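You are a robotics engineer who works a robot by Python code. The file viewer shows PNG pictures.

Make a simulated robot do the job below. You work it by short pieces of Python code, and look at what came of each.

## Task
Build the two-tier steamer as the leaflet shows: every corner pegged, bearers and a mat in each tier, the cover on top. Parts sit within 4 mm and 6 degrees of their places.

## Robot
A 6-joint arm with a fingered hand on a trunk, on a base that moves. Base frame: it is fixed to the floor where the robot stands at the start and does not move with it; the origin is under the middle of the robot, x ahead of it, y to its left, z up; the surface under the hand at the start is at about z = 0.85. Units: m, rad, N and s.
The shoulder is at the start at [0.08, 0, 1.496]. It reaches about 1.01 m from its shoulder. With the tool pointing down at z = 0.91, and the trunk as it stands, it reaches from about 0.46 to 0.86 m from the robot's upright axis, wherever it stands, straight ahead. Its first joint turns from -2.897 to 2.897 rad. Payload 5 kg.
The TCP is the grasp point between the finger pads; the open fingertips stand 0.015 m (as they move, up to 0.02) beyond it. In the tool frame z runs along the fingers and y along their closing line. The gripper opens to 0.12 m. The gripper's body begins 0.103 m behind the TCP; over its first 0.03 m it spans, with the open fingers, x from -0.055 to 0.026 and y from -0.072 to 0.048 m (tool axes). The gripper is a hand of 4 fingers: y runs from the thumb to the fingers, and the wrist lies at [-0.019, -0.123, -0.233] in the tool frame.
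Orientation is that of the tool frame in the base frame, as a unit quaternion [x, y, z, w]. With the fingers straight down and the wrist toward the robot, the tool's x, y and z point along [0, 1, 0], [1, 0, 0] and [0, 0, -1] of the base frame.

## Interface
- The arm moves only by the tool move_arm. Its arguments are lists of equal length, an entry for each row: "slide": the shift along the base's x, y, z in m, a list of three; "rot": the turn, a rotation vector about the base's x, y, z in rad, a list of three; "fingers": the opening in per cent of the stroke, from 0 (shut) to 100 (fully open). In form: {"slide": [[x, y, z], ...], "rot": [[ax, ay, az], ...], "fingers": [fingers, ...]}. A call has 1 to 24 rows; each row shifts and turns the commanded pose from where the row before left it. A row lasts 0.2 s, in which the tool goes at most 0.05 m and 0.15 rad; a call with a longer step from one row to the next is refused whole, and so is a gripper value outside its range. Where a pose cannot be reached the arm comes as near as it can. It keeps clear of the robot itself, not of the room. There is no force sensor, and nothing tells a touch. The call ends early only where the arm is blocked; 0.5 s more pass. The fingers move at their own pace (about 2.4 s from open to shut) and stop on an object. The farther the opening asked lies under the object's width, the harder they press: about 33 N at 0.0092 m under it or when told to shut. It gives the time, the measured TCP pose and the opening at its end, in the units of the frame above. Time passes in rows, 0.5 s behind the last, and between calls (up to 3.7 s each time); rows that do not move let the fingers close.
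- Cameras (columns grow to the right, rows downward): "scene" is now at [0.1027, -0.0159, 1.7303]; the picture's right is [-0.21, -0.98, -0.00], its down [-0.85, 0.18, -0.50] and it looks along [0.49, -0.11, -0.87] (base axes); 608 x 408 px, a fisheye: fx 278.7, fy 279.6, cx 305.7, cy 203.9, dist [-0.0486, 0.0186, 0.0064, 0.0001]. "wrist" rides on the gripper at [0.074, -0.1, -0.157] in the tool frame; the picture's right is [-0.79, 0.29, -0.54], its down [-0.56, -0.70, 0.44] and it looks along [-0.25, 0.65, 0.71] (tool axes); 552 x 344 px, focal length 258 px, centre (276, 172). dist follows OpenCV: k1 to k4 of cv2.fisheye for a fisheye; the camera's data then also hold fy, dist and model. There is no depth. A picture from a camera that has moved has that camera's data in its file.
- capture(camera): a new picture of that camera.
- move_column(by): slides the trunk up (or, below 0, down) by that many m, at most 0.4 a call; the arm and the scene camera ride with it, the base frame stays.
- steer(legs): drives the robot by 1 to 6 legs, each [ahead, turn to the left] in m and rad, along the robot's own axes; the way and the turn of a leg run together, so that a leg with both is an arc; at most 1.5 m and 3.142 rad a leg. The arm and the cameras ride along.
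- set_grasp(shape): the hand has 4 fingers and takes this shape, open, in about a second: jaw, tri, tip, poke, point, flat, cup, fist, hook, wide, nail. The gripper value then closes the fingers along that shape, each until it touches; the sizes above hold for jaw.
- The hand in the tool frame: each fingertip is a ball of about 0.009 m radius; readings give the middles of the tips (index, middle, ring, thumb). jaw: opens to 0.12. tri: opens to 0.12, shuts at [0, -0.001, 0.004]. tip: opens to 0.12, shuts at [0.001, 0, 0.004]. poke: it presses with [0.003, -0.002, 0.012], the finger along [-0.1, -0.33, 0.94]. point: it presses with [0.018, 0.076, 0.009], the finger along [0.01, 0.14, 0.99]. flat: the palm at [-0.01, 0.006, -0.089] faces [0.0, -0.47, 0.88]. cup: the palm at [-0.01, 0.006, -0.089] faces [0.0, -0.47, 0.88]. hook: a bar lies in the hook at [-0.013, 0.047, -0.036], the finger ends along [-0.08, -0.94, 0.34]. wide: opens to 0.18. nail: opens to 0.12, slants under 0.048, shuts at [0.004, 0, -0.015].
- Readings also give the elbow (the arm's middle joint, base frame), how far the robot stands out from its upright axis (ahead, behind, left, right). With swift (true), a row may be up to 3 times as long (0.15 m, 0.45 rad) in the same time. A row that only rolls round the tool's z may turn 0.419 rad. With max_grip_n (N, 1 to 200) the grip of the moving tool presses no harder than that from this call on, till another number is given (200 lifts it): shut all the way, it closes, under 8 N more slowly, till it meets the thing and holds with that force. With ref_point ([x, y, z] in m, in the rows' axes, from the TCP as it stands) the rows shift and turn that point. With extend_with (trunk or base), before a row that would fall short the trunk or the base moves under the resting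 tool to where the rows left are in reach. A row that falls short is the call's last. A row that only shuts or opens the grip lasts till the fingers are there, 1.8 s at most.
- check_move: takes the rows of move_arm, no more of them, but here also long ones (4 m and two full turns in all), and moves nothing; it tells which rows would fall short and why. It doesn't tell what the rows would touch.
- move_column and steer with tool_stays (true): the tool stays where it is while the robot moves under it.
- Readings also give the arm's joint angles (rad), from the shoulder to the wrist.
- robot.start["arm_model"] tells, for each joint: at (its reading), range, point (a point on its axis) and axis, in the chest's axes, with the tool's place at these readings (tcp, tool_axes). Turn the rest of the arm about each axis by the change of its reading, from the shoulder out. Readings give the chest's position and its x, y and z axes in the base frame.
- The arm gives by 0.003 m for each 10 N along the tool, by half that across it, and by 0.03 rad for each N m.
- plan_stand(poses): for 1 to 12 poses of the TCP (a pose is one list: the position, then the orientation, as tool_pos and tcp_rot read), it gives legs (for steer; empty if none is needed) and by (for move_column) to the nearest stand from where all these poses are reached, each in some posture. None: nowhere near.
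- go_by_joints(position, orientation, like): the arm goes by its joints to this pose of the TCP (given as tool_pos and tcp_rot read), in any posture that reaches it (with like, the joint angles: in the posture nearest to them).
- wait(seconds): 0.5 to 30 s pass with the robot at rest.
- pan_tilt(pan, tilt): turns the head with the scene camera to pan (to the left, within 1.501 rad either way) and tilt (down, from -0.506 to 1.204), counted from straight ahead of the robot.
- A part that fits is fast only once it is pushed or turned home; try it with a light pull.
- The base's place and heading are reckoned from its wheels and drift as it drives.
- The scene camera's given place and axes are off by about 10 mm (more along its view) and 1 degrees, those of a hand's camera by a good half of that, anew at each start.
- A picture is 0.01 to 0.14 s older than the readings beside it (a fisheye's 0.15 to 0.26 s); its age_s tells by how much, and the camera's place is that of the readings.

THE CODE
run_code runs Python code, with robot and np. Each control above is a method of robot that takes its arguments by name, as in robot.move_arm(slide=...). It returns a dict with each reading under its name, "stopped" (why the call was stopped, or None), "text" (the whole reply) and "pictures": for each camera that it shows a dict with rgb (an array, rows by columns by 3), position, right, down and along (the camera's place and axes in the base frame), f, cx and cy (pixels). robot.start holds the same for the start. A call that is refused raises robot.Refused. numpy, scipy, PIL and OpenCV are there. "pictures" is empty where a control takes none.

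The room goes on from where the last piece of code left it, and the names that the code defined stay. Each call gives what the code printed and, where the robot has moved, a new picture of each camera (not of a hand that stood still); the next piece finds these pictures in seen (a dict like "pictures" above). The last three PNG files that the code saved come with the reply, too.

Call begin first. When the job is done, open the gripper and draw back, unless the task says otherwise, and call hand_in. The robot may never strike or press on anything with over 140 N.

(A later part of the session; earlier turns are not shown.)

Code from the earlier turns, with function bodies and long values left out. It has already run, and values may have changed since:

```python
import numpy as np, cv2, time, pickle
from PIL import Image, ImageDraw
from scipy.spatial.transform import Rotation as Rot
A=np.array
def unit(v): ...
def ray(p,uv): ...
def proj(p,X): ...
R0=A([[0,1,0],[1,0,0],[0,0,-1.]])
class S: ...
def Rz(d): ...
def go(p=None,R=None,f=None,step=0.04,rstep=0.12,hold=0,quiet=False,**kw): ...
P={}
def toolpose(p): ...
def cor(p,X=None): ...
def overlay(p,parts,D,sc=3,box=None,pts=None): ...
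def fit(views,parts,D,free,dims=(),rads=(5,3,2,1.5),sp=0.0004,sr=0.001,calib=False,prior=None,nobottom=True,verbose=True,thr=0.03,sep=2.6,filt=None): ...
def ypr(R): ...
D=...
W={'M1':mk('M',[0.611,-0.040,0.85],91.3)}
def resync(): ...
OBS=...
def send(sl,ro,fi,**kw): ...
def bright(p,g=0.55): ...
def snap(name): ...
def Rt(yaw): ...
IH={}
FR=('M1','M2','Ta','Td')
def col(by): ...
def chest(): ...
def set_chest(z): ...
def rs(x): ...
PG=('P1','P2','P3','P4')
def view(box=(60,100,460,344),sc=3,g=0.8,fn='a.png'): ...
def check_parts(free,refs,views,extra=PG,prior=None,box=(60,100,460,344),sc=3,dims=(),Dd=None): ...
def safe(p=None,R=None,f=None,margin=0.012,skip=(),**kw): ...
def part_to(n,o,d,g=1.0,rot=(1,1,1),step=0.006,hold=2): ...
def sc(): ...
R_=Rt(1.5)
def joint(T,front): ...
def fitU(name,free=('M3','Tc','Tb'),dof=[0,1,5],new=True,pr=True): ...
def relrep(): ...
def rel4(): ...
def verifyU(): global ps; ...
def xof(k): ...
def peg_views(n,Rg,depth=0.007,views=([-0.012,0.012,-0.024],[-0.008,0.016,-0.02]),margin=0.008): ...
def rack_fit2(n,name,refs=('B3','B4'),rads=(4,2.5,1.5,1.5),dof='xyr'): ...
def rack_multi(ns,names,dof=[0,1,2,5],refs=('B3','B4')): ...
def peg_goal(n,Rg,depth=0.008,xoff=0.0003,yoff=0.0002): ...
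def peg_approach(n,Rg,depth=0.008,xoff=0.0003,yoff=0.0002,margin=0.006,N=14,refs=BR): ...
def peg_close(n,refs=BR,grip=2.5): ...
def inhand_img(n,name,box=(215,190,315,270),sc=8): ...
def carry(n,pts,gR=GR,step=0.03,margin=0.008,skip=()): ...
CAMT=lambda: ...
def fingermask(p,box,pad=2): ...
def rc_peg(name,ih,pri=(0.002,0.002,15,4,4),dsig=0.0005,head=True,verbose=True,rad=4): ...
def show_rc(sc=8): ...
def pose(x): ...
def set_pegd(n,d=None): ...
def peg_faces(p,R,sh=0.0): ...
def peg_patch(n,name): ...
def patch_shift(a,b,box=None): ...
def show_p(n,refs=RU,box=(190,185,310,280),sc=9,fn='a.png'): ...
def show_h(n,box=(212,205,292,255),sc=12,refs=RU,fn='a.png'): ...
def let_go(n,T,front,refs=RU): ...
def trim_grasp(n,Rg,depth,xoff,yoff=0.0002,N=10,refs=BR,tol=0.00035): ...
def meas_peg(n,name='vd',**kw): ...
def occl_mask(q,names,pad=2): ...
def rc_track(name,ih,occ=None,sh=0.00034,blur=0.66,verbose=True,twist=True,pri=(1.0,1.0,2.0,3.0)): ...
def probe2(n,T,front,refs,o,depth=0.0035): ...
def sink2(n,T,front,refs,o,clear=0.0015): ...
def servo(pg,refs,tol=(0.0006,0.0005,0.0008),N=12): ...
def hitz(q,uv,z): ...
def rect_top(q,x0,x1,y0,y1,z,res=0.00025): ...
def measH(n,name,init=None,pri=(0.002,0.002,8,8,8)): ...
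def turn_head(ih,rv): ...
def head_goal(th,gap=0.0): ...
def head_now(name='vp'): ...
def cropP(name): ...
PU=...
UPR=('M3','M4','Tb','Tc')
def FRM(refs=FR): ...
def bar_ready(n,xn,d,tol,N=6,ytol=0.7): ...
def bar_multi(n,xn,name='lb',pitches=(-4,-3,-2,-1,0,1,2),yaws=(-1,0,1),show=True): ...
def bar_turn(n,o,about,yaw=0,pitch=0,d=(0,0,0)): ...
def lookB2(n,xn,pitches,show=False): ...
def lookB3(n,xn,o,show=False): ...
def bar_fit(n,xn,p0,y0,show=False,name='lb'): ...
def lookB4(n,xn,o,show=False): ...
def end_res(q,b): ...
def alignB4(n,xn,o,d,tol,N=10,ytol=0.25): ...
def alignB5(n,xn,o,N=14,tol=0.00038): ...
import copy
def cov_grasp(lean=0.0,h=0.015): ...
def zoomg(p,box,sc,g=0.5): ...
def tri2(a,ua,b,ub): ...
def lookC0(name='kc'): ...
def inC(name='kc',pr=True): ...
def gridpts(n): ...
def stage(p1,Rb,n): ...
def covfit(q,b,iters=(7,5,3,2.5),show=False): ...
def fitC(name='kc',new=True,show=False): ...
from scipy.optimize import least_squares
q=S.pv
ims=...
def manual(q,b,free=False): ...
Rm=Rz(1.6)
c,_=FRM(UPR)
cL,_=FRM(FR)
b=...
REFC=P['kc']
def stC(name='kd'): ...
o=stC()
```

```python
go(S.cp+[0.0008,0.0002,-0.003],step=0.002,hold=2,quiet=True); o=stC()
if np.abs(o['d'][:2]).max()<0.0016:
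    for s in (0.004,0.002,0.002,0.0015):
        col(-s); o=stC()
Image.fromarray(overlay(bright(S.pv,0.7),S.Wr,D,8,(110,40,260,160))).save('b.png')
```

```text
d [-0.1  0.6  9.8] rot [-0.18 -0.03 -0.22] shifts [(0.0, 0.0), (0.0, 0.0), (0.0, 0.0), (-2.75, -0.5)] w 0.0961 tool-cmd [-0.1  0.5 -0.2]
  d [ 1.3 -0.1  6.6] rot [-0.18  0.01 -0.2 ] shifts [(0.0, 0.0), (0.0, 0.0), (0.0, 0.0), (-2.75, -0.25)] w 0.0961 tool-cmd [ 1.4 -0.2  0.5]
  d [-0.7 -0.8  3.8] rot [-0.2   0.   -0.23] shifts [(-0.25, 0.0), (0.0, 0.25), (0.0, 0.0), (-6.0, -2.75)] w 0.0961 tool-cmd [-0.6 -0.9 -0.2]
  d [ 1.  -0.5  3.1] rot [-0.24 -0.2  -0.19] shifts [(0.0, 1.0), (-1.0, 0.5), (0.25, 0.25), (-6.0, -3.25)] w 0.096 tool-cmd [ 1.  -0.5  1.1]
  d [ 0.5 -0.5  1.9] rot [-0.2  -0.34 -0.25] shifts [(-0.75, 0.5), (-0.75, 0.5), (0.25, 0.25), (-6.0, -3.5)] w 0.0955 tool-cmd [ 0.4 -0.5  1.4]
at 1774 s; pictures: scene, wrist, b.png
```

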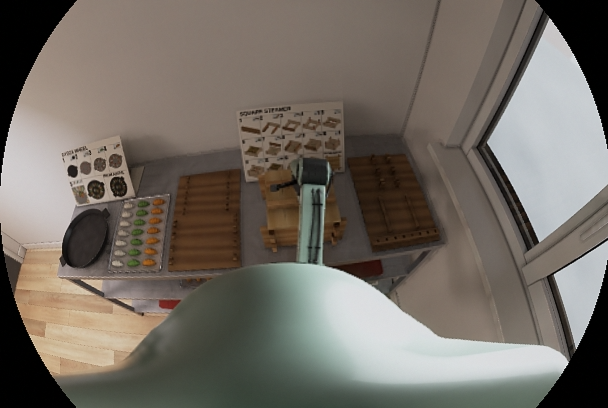

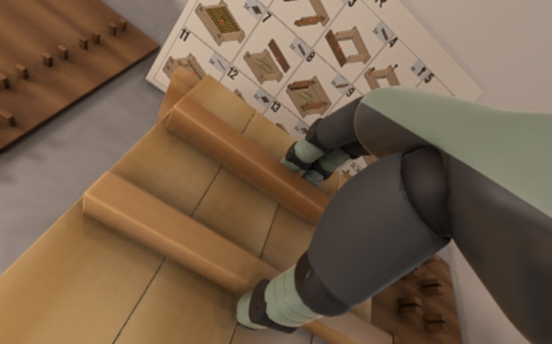

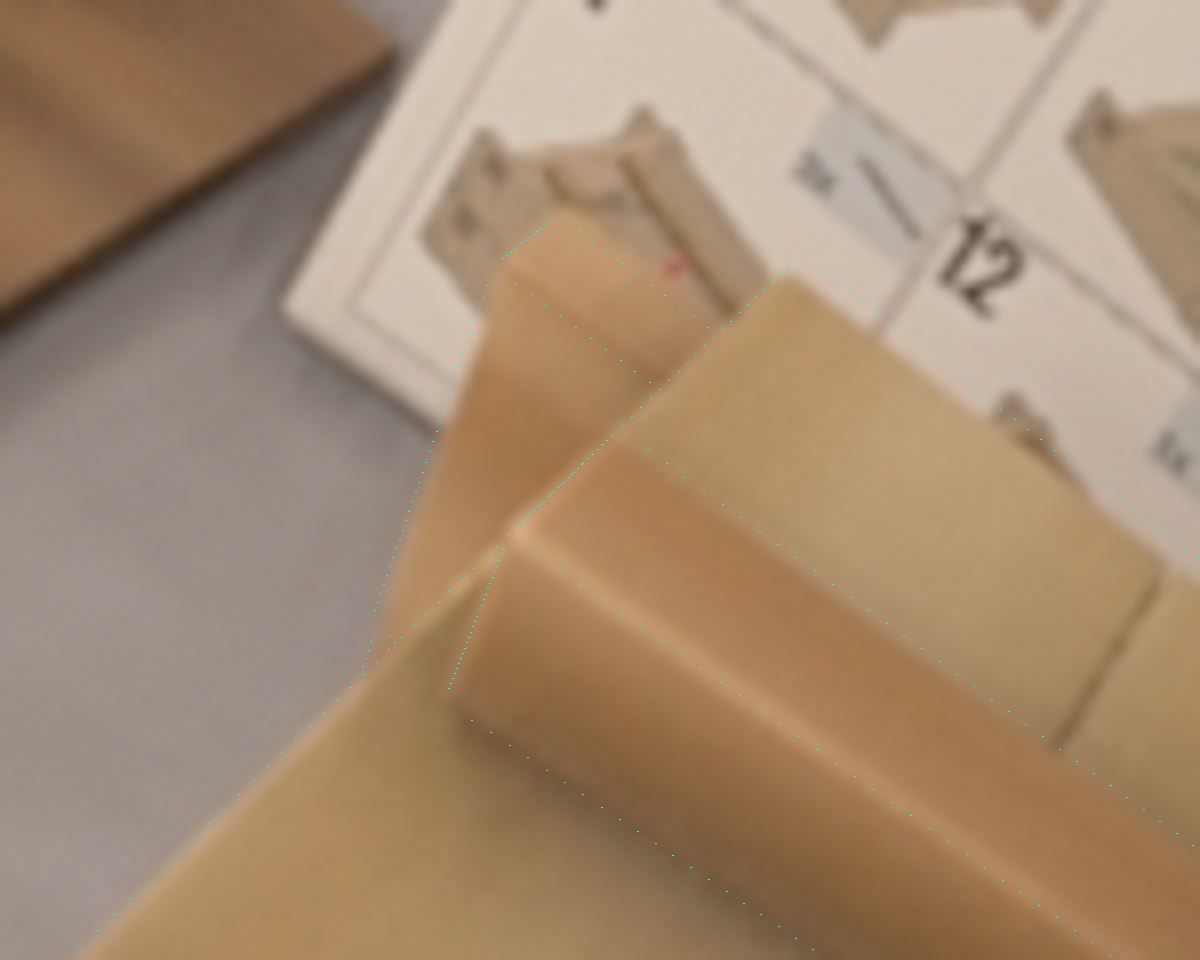

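```python
col(-0.001); o=stC()
send([[0,0,0]]*4,[[0,0,0]]*4,[84]*4); print(S.w,np.round(S.ft*1e3,1).tolist())
send([[0,0,0]]*5,[[0,0,0]]*5,[95]*5); print(S.w,np.round(S.ft*1e3,1).tolist()); o=stC()
S.held=None
if S.w>0.107 and S.ft[:2,1].min()>0.061 and S.ft[3,1]<-0.061:
    col(0.012); col(0.03); go(S.cp+[0,0,0.03],step=0.015,hold=1,quiet=True); print(chest())
```

```text
d [ 0.6 -0.   0.7] rot [-0.19 -0.56 -0.23] shifts [(0.25, 1.25), (0.0, 0.75), (0.25, 0.25), (-6.0, -3.0)] w 0.0954 tool-cmd [ 0.4 -0.1  1.1]
0.1033 [[10.9, 53.6, 5.9], [-10.9, 53.7, 5.3], [-32.4, -7.8, -69.4], [-0.2, -62.0, 3.8]]
0.1154 [[11.3, 63.1, 6.2], [-10.9, 65.2, 5.6], [-33.3, -7.8, -64.3], [0.4, -67.3, 2.4]]
  d [-0.1 -0.7  0. ] rot [-0.22 -0.08 -0.17] shifts [(-1.0, 0.75), (0.25, 0.0), (0.0, 0.5), (-4.5, -1.5)] w 0.1154 tool-cmd [-0.  -0.8  0.5]
1.5566
at 1781 s; pictures: scene, wrist
```

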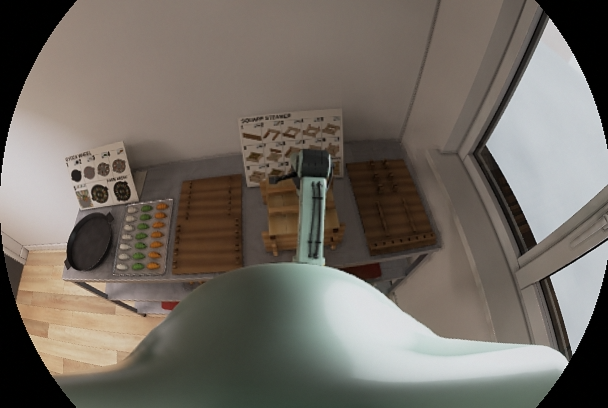

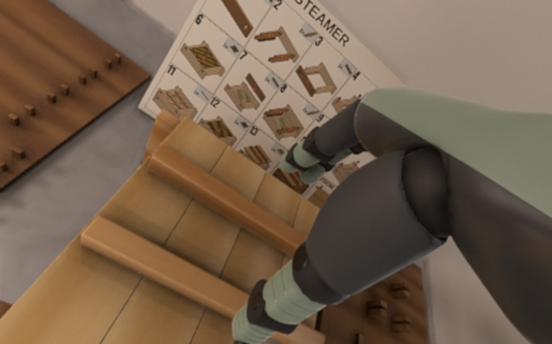

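```python
IH.pop('C',None); W['C']['p']=c+A([0,0,0.070]); W['C']['R']=Rz(1.5-90)
OBS['lid']=A([[0.39,-0.165,0.85],[0.63,0.078,1.030]])
go(f=20,hold=10,quiet=True); set_chest(1.52); go(hold=2,quiet=True); col(-0.004); resync()
VC=[([0.42,-0.02,1.10],R_),([0.40,-0.16,1.09],R_),([0.44,0.08,1.09],R_),([0.58,0.06,1.09],R_),([0.57,-0.16,1.09],R_),([0.50,-0.22,1.08],Rt(-25))]
Dc=dict(D)
ps=check_parts({'C':'all'},UPR+FR,VC,extra=PG+PU,prior={'C':(0.004,0.03)},dims=('Ca','Cb'),Dd=Dc)
print('cover',np.round(Rz(1.54).T@(W['C']['p']-cL)*1e3,1),np.round(ypr(Rz(1.54).T@W['C']['R']),2)); print(np.round(fit.dv[:,:3]*1e3,1))
Wb={k:W[k] for k in UPR+FR+PG+PU+('C',)}
a=[overlay(bright(p,0.7),Wb,Dc,2,(0,40,450,344)) for p in ps]
Image.fromarray(np.vstack([np.hstack(a[:2]),np.hstack(a[2:4]),np.hstack(a[4:])])).save('a.png')
```

```text
chest [-0.1203, 0.0002, 1.5257] elbow [0.1061, -0.0277, 1.1433]
t 1786.9 p [ 0.5104 -0.0448  1.0924] err mm [-0.9 -0.6  0.1] rot err deg [-0.32 -0.11 -0.37] w 0.0228
fit: n 2995 med|e| 0.28 px inl 0.77
   M3 p [614.9 -39.8 920.7] ypr [91.49  0.    0.  ] sd [0. 0. 0.] [0. 0. 0.] n 227
   M4 p [404.9 -47.5 920.7] ypr [91.57  0.    0.  ] sd [0. 0. 0.] [0. 0. 0.] n 148
   Tb p [ 512.7 -148.8  920.7] ypr [1.9 0.  0. ] sd [0. 0. 0.] [0. 0. 0.] n 72
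   Tc p [507.4  61.4 920.7] ypr [-178.02    0.      0.  ] sd [0. 0. 0.] [0. 0. 0.] n 95
   M1 p [614.9 -40.8 850.7] ypr [91.59  0.    0.  ] sd [0. 0. 0.] [0. 0. 0.] n 54
   M2 p [405.4 -46.8 850.7] ypr [91.48  0.    0.  ] sd [0. 0. 0.] [0. 0. 0.] n 92
   Ta p [ 512.8 -148.8  850.7] ypr [1.57 0.   0.  ] sd [0. 0. 0.] [0. 0. 0.] n 50
   Td p [507.3  61.4 850.7] ypr [-178.49    0.      0.  ] sd [0. 0. 0.] [0. 0. 0.] n 113
   C p [507.5 -45.  991.3] ypr [-88.07   0.01  -0.12] sd [0.2 0.1 0.2] [0.08 0.09 0.05] n 2144
   Ca=230.6(0.2) Cb=231.7(0.4)
cover [ -2.6  -1.3 140.6] [-89.61   0.01  -0.12]
[[-1.  -1.3 -0.8]
 [-0.6 -0.9 -0.8]
 [-1.  -1.1 -0.7]
 [-2.5 -0.7  0.3]
 [-1.7 -0.6 -1.2]
 [-1.2  1.2 -0.1]]
at 1798 s; pictures: scene, wrist, a.png
```

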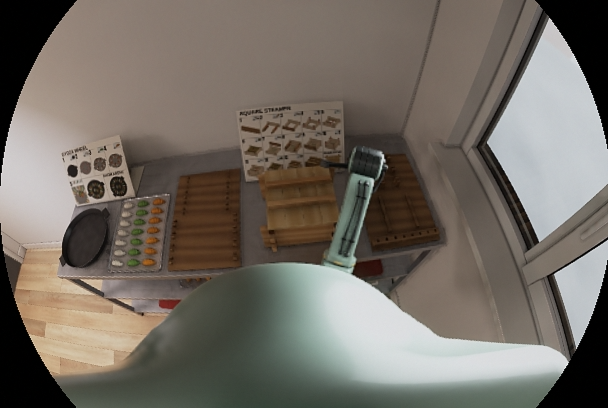

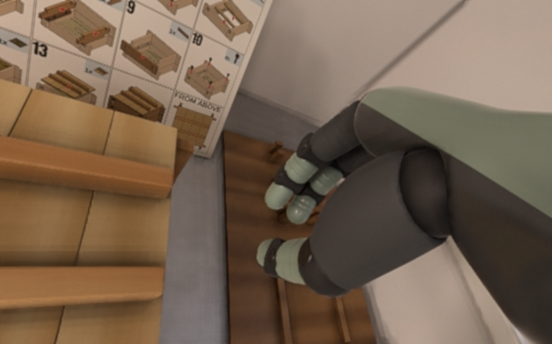

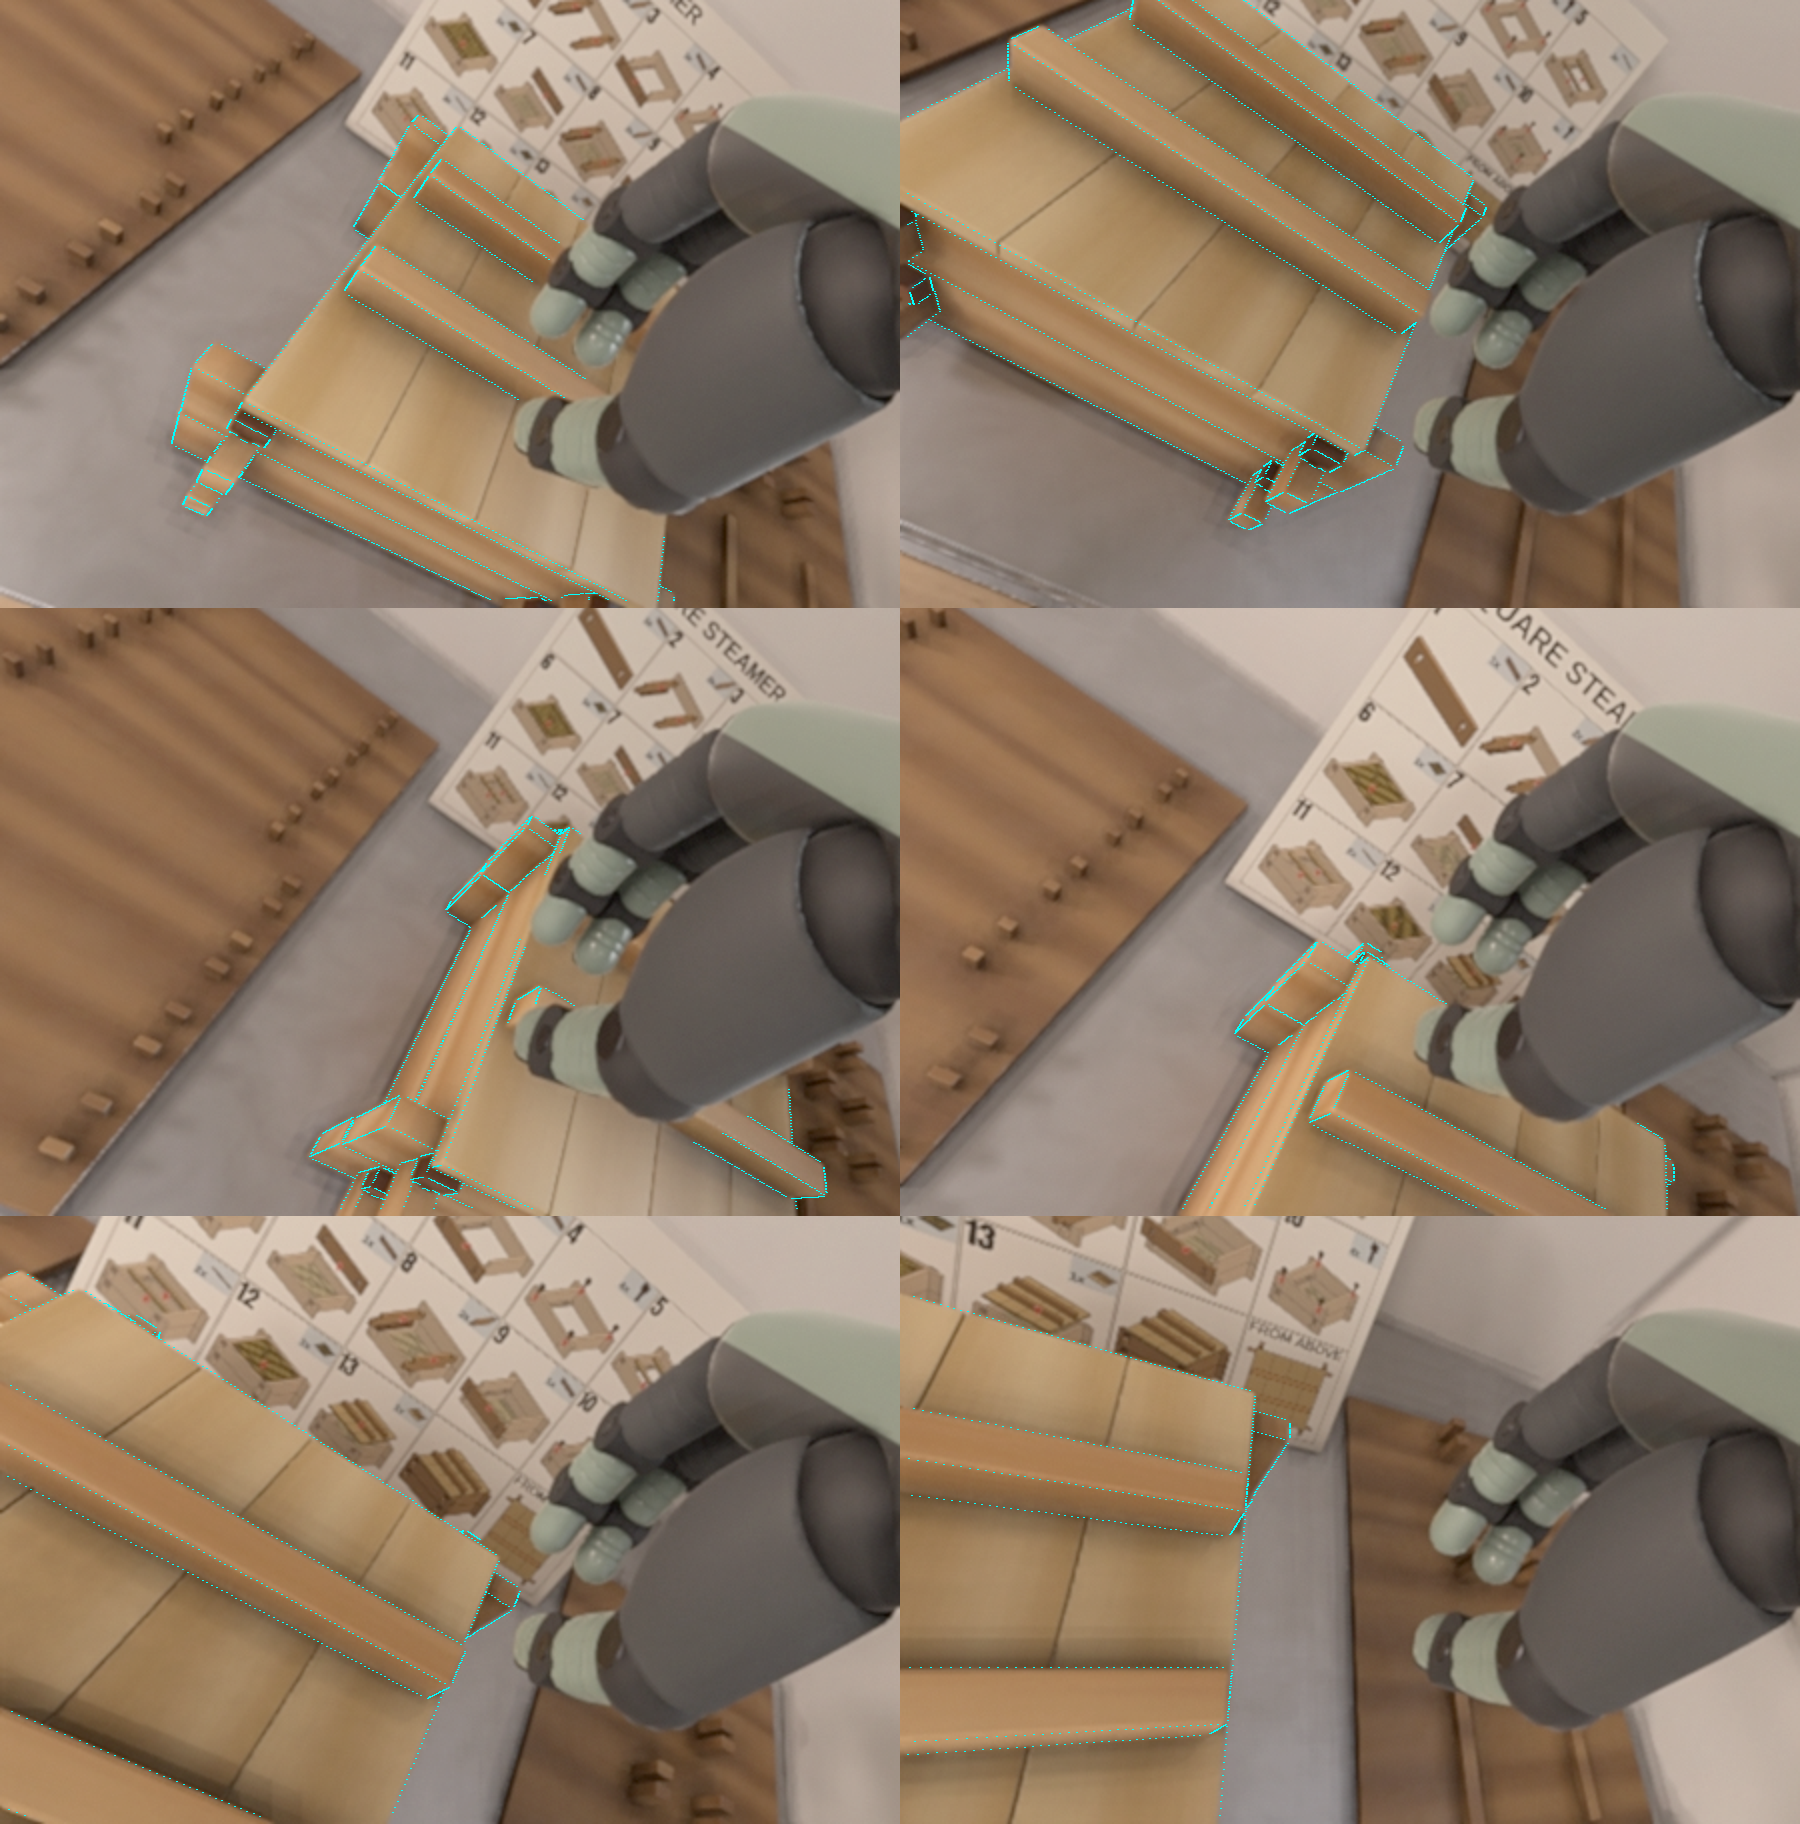

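```python
vsC=[cor('c%d'%i) for i in range(6)]
VC2=[([0.38,-0.10,1.05],R_),([0.36,0.0,1.05],R_),([0.40,0.10,1.06],R_),([0.50,0.10,1.07],R_),([0.64,0.08,1.07],R_),([0.42,-0.22,1.06],R_)]
for i,(p,R) in enumerate(VC2):
    safe(A([p[0],p[1],max(p[2],1.08)]),R,quiet=True,margin=0.008); safe(A(p),R,hold=2,quiet=True,margin=0.008); snap('e%d_'%i); vsC.append(cor('e%d_'%i)); safe(A([p[0],p[1],1.085]),R,quiet=True,margin=0.006)
def measC(vs,free_up=True,pr=True):
    Wb={k:copy.deepcopy(W[k]) for k in UPR+FR+PG+PU+('C',)}; Dc=dict(D)
    fr={k:'' for k in FR}; fr.update({k:([0,1,5] if free_up else '') for k in UPR}); fr['C']='all'
    ps=fit(vs,Wb,Dc,fr,dims=('Ca','Cb','Ct','Ch','Cl'),rads=(3,2,1.5,1.5),sp=0.002,sr=0.0015,prior={**{k:(0.003,0.02) for k in UPR},'C':(0.004,0.03)},verbose=False)
    Rm=Rz(1.54); cu=np.mean([Wb[k]['p'] for k in UPR],0); cl=np.mean([Wb[k]['p'] for k in FR],0)
    print('med %.2f'%np.median(abs(fit.e)),'cover vs lower',np.round(Rm.T@(Wb['C']['p']-cl)*1e3,1),'vs upper',np.round(Rm.T@(Wb['C']['p']-cu)*1e3,1),np.round(ypr(Rm.T@Wb['C']['R']),2),{k:round(float(Dc[k])*1e3,1) for k in ('Ca','Cb','Ct','Ch','Cl')})
    print('   ',{k:np.round(Rm.T@(Wb[k]['p']-W[k]['p'])*1e3,1)[:2].tolist() for k in UPR},'cam',np.round(fit.dv[:,:3].mean(0)*1e3,1))
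    return ps,Wb,Dc
ps,Wb,Dc=measC(vsC); measC(vsC,False); measC(vsC[6:])
a=[overlay(bright(p,0.7),Wb,Dc,2,(0,40,450,344)) for p in ps[6:]]
Image.fromarray(np.vstack([np.hstack(a[:2]),np.hstack(a[2:4]),np.hstack(a[4:])])).save('a.png')
```

```text
Traceback (most recent call last):
  File "code358", line 4, in <module>
    safe(A([p[0],p[1],max(p[2],1.08)]),R,quiet=True,margin=0.008); safe(A(p),R,hold=2,quiet=True,margin=0.008); snap('e%d_'%i); vsC.append(cor('e%d_'%i)); safe(A([p[0],p[1],1.085]),R,quiet=True,margin=0.006)
                                                                   ~~~~^^^^^^^^^^^^^^^^^^^^^^^^^^^^^^^^^^^^^^^
  File "code167", line 5, in safe
    try: return _safe0(p,R,f,margin,skip,**kw)
                ~~~~~~^^^^^^^^^^^^^^^^^^^^^^^^
RuntimeError: too near lid: 0.007 at t=1.00 going to [ 0.38 -0.1   1.05]
at 1799 s; pictures: scene, wrist
```

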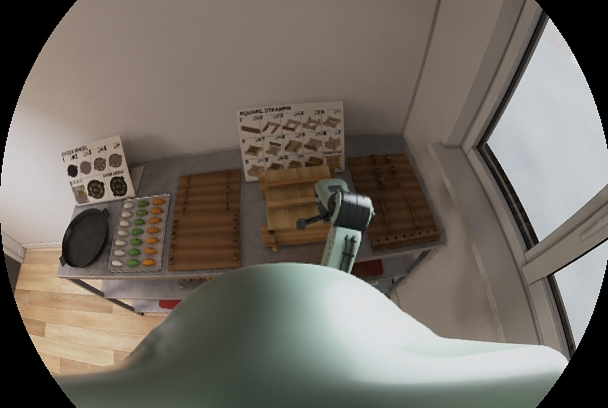

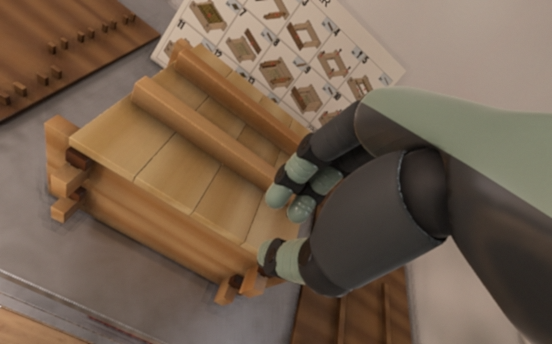

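```python
VC2=[([0.38,-0.10,1.06],R_),([0.37,0.0,1.06],R_),([0.40,0.10,1.065],R_),([0.50,0.10,1.07],R_),([0.62,0.08,1.08],R_),([0.42,-0.22,1.065],R_)]
for i,(p,R) in enumerate(VC2):
    safe(A(p),R,hold=2,quiet=True,margin=0.008); snap('e%d_'%i); vsC.append(cor('e%d_'%i))
def measC(vs,free_up=True,pr=True):
    Wb={k:copy.deepcopy(W[k]) for k in UPR+FR+PG+PU+('C',)}; Dc=dict(D)
    fr={k:'' for k in FR}; fr.update({k:([0,1,5] if free_up else '') for k in UPR}); fr['C']='all'
    ps=fit(vs,Wb,Dc,fr,dims=('Ca','Cb','Ct','Ch','Cl'),rads=(3,2,1.5,1.5),sp=0.002,sr=0.0015,prior={**{k:(0.003,0.02) for k in UPR},'C':(0.004,0.03)},verbose=False)
    Rm=Rz(1.54); cu=np.mean([Wb[k]['p'] for k in UPR],0); cl=np.mean([Wb[k]['p'] for k in FR],0)
    print('med %.2f'%np.median(abs(fit.e)),'cover vs lower',np.round(Rm.T@(Wb['C']['p']-cl)*1e3,1),'vs upper',np.round(Rm.T@(Wb['C']['p']-cu)*1e3,1),np.round(ypr(Rm.T@Wb['C']['R']),2),{k:round(float(Dc[k])*1e3,1) for k in ('Ca','Cb','Ct','Ch','Cl')})
    print('   ',{k:np.round(Rm.T@(Wb[k]['p']-W[k]['p'])*1e3,1)[:2].tolist() for k in UPR},'cam',np.round(fit.dv[:,:3].mean(0)*1e3,1))
    return ps,Wb,Dc
print(len(vsC)); ps,Wb,Dc=measC(vsC); measC(vsC,False); measC(vsC[6:])
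a=[overlay(bright(p,0.7),Wb,Dc,2,(0,40,450,344)) for p in ps[6:]]
Image.fromarray(np.vstack([np.hstack(a[:2]),np.hstack(a[2:4]),np.hstack(a[4:])])).save('a.png')
```

```text
12
med 0.23 cover vs lower [ -2.   -1.6 140.2] vs upper [-2.3 -1.5 70.2] [-89.48   0.11   0.  ] {'Ca': 231.5, 'Cb': 231.9, 'Ct': 11.8, 'Ch': 25.3, 'Cl': 219.9}
    {'M3': [0.6, -0.3], 'M4': [-0.1, -0.3], 'Tb': [0.5, 0.0], 'Tc': [0.4, 0.1]} cam [-1.2 -1.  -0.9]
med 0.25 cover vs lower [ -2.2  -1.5 140.2] vs upper [-2.1 -1.5 70.2] [-89.49   0.13   0.02] {'Ca': 231.5, 'Cb': 231.7, 'Ct': 11.8, 'Ch': 25.3, 'Cl': 219.9}
    {'M3': [0.0, 0.0], 'M4': [0.0, 0.0], 'Tb': [0.0, 0.0], 'Tc': [0.0, 0.0]} cam [-1.3 -0.9 -1. ]
med 0.24 cover vs lower [ -2.1  -1.4 140.1] vs upper [-2.3 -1.2 70.1] [-89.41   0.17   0.  ] {'Ca': 231.7, 'Cb': 232.3, 'Ct': 11.7, 'Ch': 25.3, 'Cl': 219.9}
    {'M3': [0.6, -0.5], 'M4': [-0.2, -0.2], 'Tb': [0.5, -0.2], 'Tc': [0.3, 0.0]} cam [-1.1 -1.2 -1.1]
at 1808 s; pictures: scene, wrist, a.png
```

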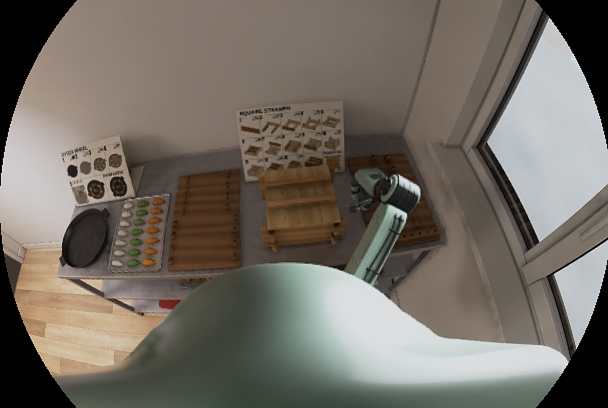

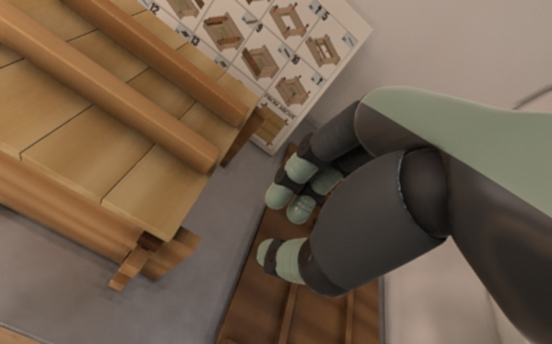

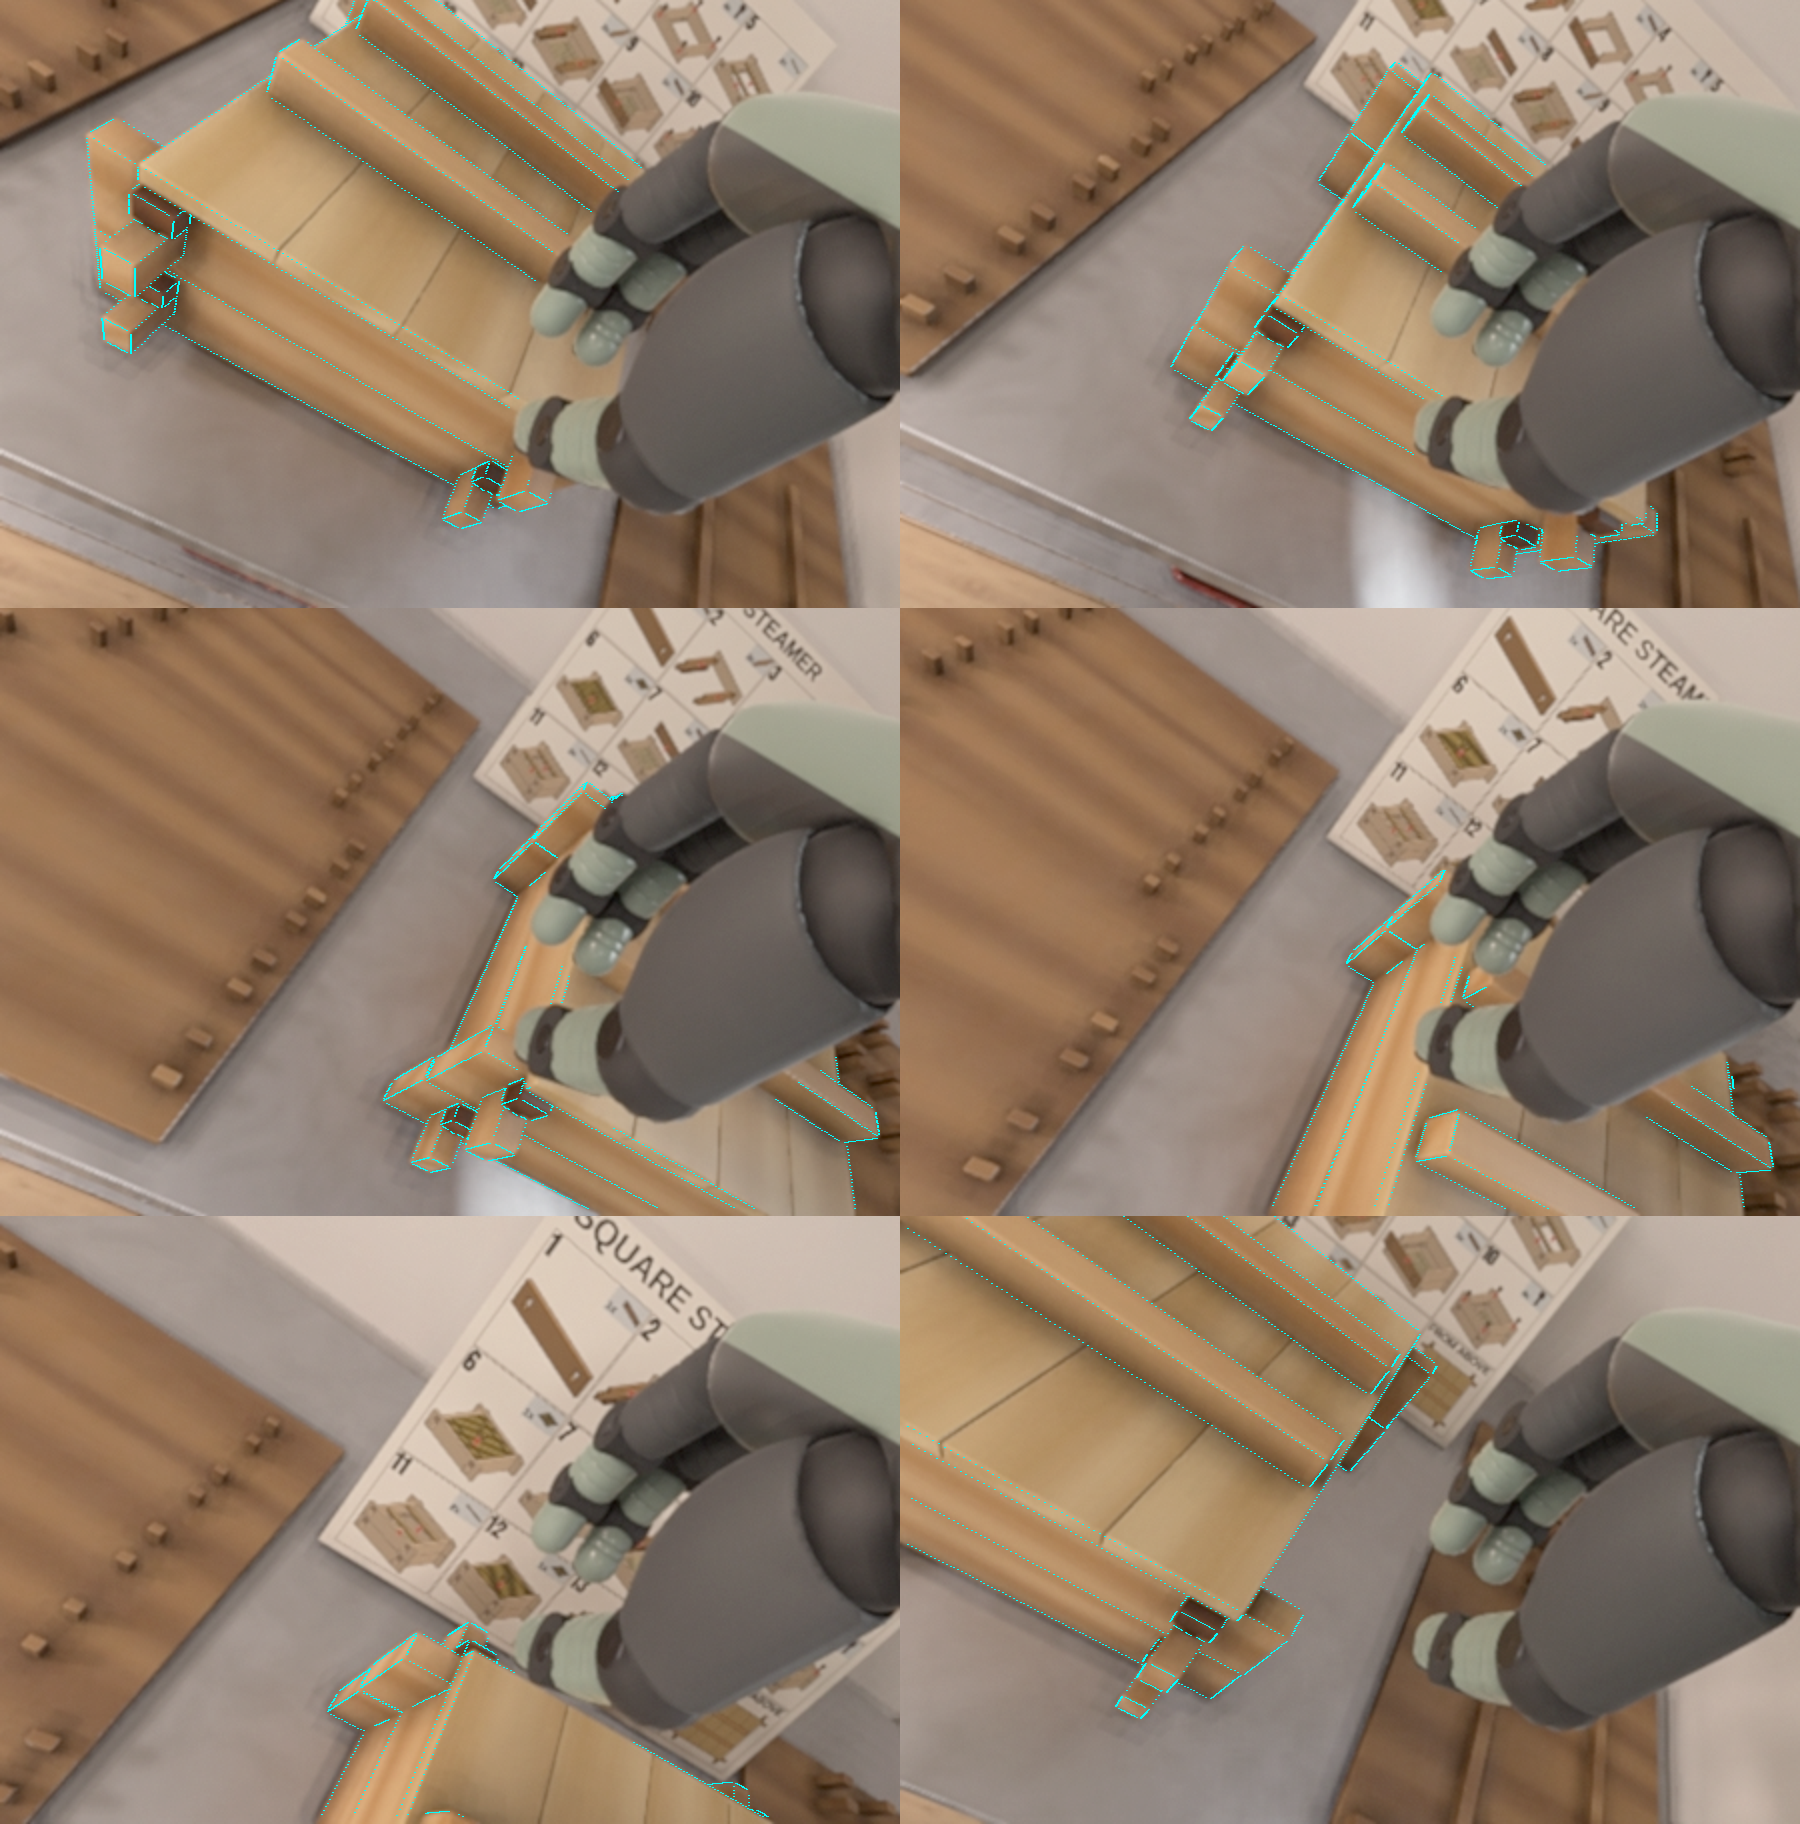

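```python
for k in UPR+('C',): W[k]=Wb[k]
D.update({k:float(Dc[k]) for k in ('Ca','Cb','Ct','Ch','Cl')})
gp,gR=cov_grasp(h=0.0140); print(gp,ypr(gR@R0.T))
safe(A([0.45,-0.15,1.09]),R_,quiet=True); safe(gp+[0,0,0.065],gR,hold=1,quiet=True)
go(f=97,hold=12,quiet=True,max_grip_n=20); print(S.w,np.round(S.ft*1e3,1).tolist())
e=lookC0(); go(S.cp-e+[0,0,0.030],step=0.012,hold=2,quiet=True); e=lookC0()
go(S.cp-e*A([0.8,0.8,1])+[0,0,0.024],step=0.004,hold=2,quiet=True); e=lookC0()
view((0,0,460,344),3); print(chest())
```

```text
[ 0.5086 -0.0454  1.0209] [ 2.0555 -0.005   0.113 ]
0.1126 [[11.5, 66.9, 4.0], [-10.7, 66.0, 4.8], [-33.3, -7.8, -64.3], [0.3, -68.7, 3.5]]
   tool-gp [-4.  -0.2 63.7] rot [0.17 0.   0.1 ] med 0.34 0.1126
   tool-gp [ 1.2  0.5 30.7] rot [0.18 0.06 0.14] med 0.40 0.1126
   tool-gp [ 1.4 -0.5 24.6] rot [0.21 0.03 0.18] med 0.24 0.1126
1.519
at 1817 s; pictures: scene, wrist, a.png
```

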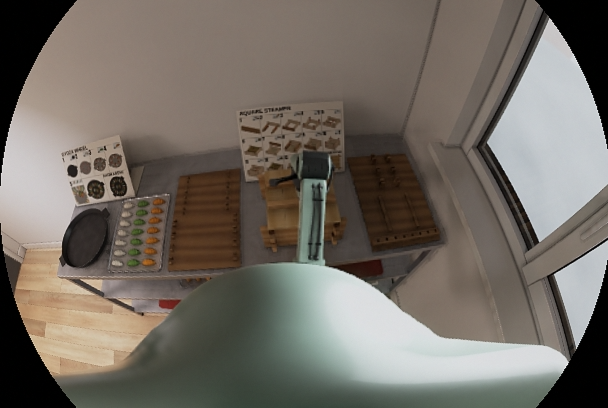

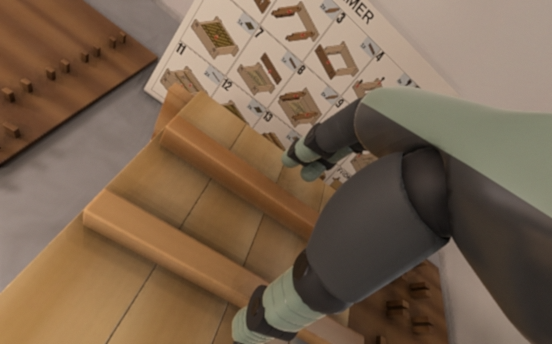

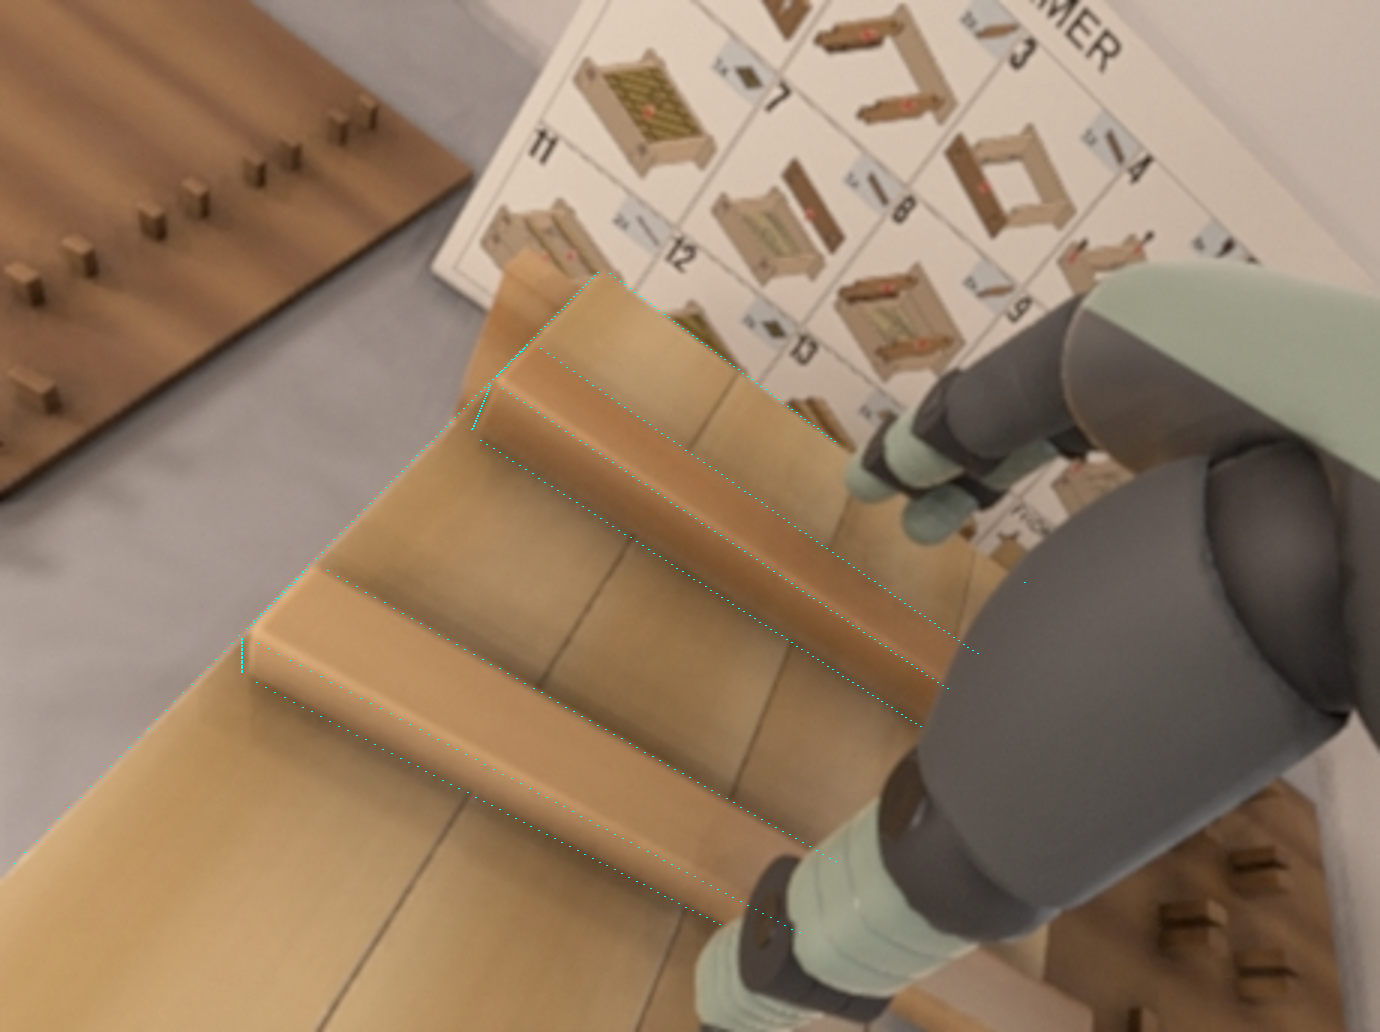

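```python
col(-0.012); e=lookC0(); col(-(e[2]-0.0015)); e=lookC0('ref'); qr=S.pv; tp_ref=toolpose(P['ref'])[0]
FEAT={'bF':W['C']['p']+W['C']['R']@A([-0.107,-0.046,0.034]),'bB':W['C']['p']+W['C']['R']@A([-0.107,0.033,0.034]),'cor':W['C']['p']+W['C']['R']@A([-0.112,0.111,0.012]),
      'M3':W['M3']['p']+W['M3']['R']@A([0.138,0,0.070])}
def track(name,ref='ref',h=9):
    g0=P[ref]['rgb'].astype(np.float32); g1=P[name]['rgb'].astype(np.float32); out={}; q0=dict(cor(ref)); q1=dict(cor(name))
    for k,X in FEAT.items():
        u=proj(qr,X[None])[0]; x,y=int(round(u[0])),int(round(u[1])); up=lambda a:cv2.resize(a,None,fx=5,fy=5,interpolation=cv2.INTER_CUBIC)
        m=cv2.matchTemplate(up(g1[y-h-8:y+h+8,x-h-8:x+h+8]),up(g0[y-h:y+h,x-h:x+h]),cv2.TM_CCOEFF_NORMED); iy,ix=np.unravel_index(m.argmax(),m.shape); out[k]=(u,A([ix/5-8,iy/5-8]),m.max())
    return out
def shiftC(name,dz):
    t=track(name); q1=dict(cor(name)); q0=dict(cor('ref')); r={}
    for k,(u,s,sc_) in t.items():
        z=FEAT[k][2]
        def hz(q,uv,z): d=np.ravel(ray(q,A(uv,float))); return q['position']+d*(z-q['position'][2])/d[2]
        r[k]=hz(q1,u+s,z+(0 if k=='M3' else dz))-hz(q0,u,z)
    rel_={k:np.round((r[k]-r['M3'])[:2]*1e3,1).tolist() for k in r if k!='M3'}
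    print('   cover shift vs frame',rel_,'frame apparent',np.round(r['M3'][:2]*1e3,1),'q',[round(float(v[2]),2) for v in t.values()],'tool',np.round((toolpose(P[name])[0]-tp_ref)*1e3,1),S.w)
    return np.mean([(r[k]-r['M3'])[:2] for k in ('bB','cor','bF')],0)
go(f=87,hold=4,quiet=True,max_grip_n=20); go(f=0,hold=6,quiet=True,max_grip_n=20); print(S.w,np.round(S.ft*1e3,1).tolist()); snap('kd'); s_=shiftC('kd',0)
col(0.004); snap('kd'); s_=shiftC('kd',0.003)
Image.fromarray(np.hstack([zoomg(cor(k),(140,45,240,145),7,0.8) for k in ('ref','kd')])).save('a.png')
```

```text
tool-gp [ 0.7 -0.8 13.9] rot [0.19 0.08 0.23] med 0.28 0.1126
   tool-gp [ 1.6 -0.5  0.1] rot [ 0.21 -0.05  0.15] med 0.29 0.1126
0.094 [[11.5, 53.1, 4.9], [-10.7, 53.4, 4.9], [-32.9, -6.5, -77.3], [-0.7, -58.3, 4.3]]
   cover shift vs frame {'bF': [0.6, 0.1], 'bB': [0.4, 0.1], 'cor': [0.2, 0.2]} frame apparent [-0.3 -0.2] q [0.99, 0.98, 1.0, 0.98] tool [-0.1 -0.  -0.4] 0.094
   cover shift vs frame {'bF': [0.3, -0.1], 'bB': [-0.6, -0.2], 'cor': [-2.3, 0.0]} frame apparent [0.8 0.5] q [0.99, 0.98, 0.97, 0.97] tool [1.  0.6 1.8] 0.094
at 1823 s; pictures: scene, wrist, a.png
```

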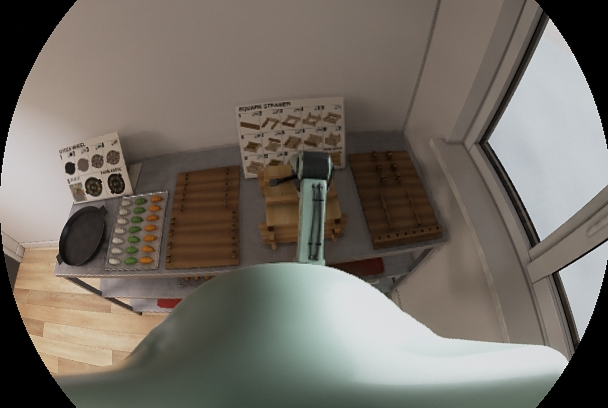

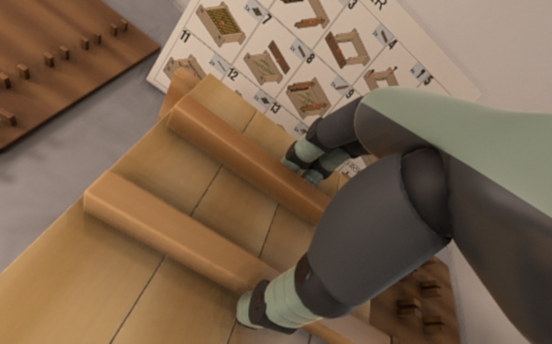

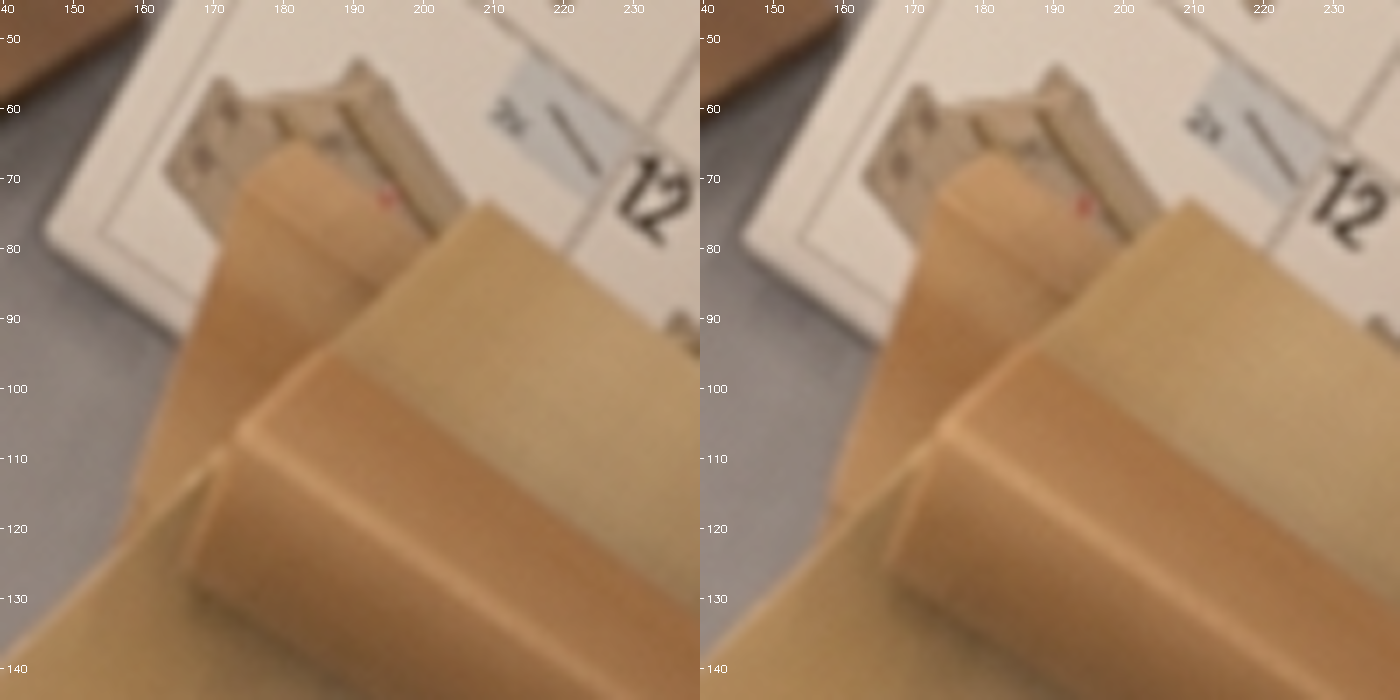

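```python
col(0.003); snap('kd'); s_=shiftC('kd',0.005)
go(S.cp+[0.0019,0.0015,0],step=0.001,hold=3,quiet=True); snap('kd'); s_=shiftC('kd',0.005)
col(-0.004); snap('kd'); shiftC('kd',0.001); col(-0.003); snap('kd'); s_=shiftC('kd',0.0)
Image.fromarray(np.hstack([zoomg(cor(k),(140,45,240,145),7,0.8) for k in ('ref','kd')])).save('a.png')
```

```text
cover shift vs frame {'bF': [-1.1, -0.2], 'bB': [-0.9, -0.2], 'cor': [-3.6, 0.4]} frame apparent [2.3 1.1] q [0.99, 0.97, 0.91, 0.9] tool [0.3 0.6 5.9] 0.094
   cover shift vs frame {'bF': [1.4, 1.4], 'bB': [1.4, 1.5], 'cor': [-3.1, 2.2]} frame apparent [2.  1.5] q [0.99, 0.93, 0.85, 0.81] tool [2.6 2.8 5.7] 0.0941
   cover shift vs frame {'bF': [2.0, 0.9], 'bB': [3.0, 1.2], 'cor': [1.1, 1.7]} frame apparent [1.4 1.9] q [0.98, 0.95, 0.93, 0.91] tool [2.5 2.8 3.1] 0.0941
   cover shift vs frame {'bF': [3.4, 0.8], 'bB': [2.5, 1.0], 'cor': [1.0, 1.2]} frame apparent [-0.2  1.5] q [0.97, 0.96, 0.98, 0.96] tool [ 3.4  3.1 -1.4] 0.0941
at 1826 s; pictures: scene, wrist, a.png
```

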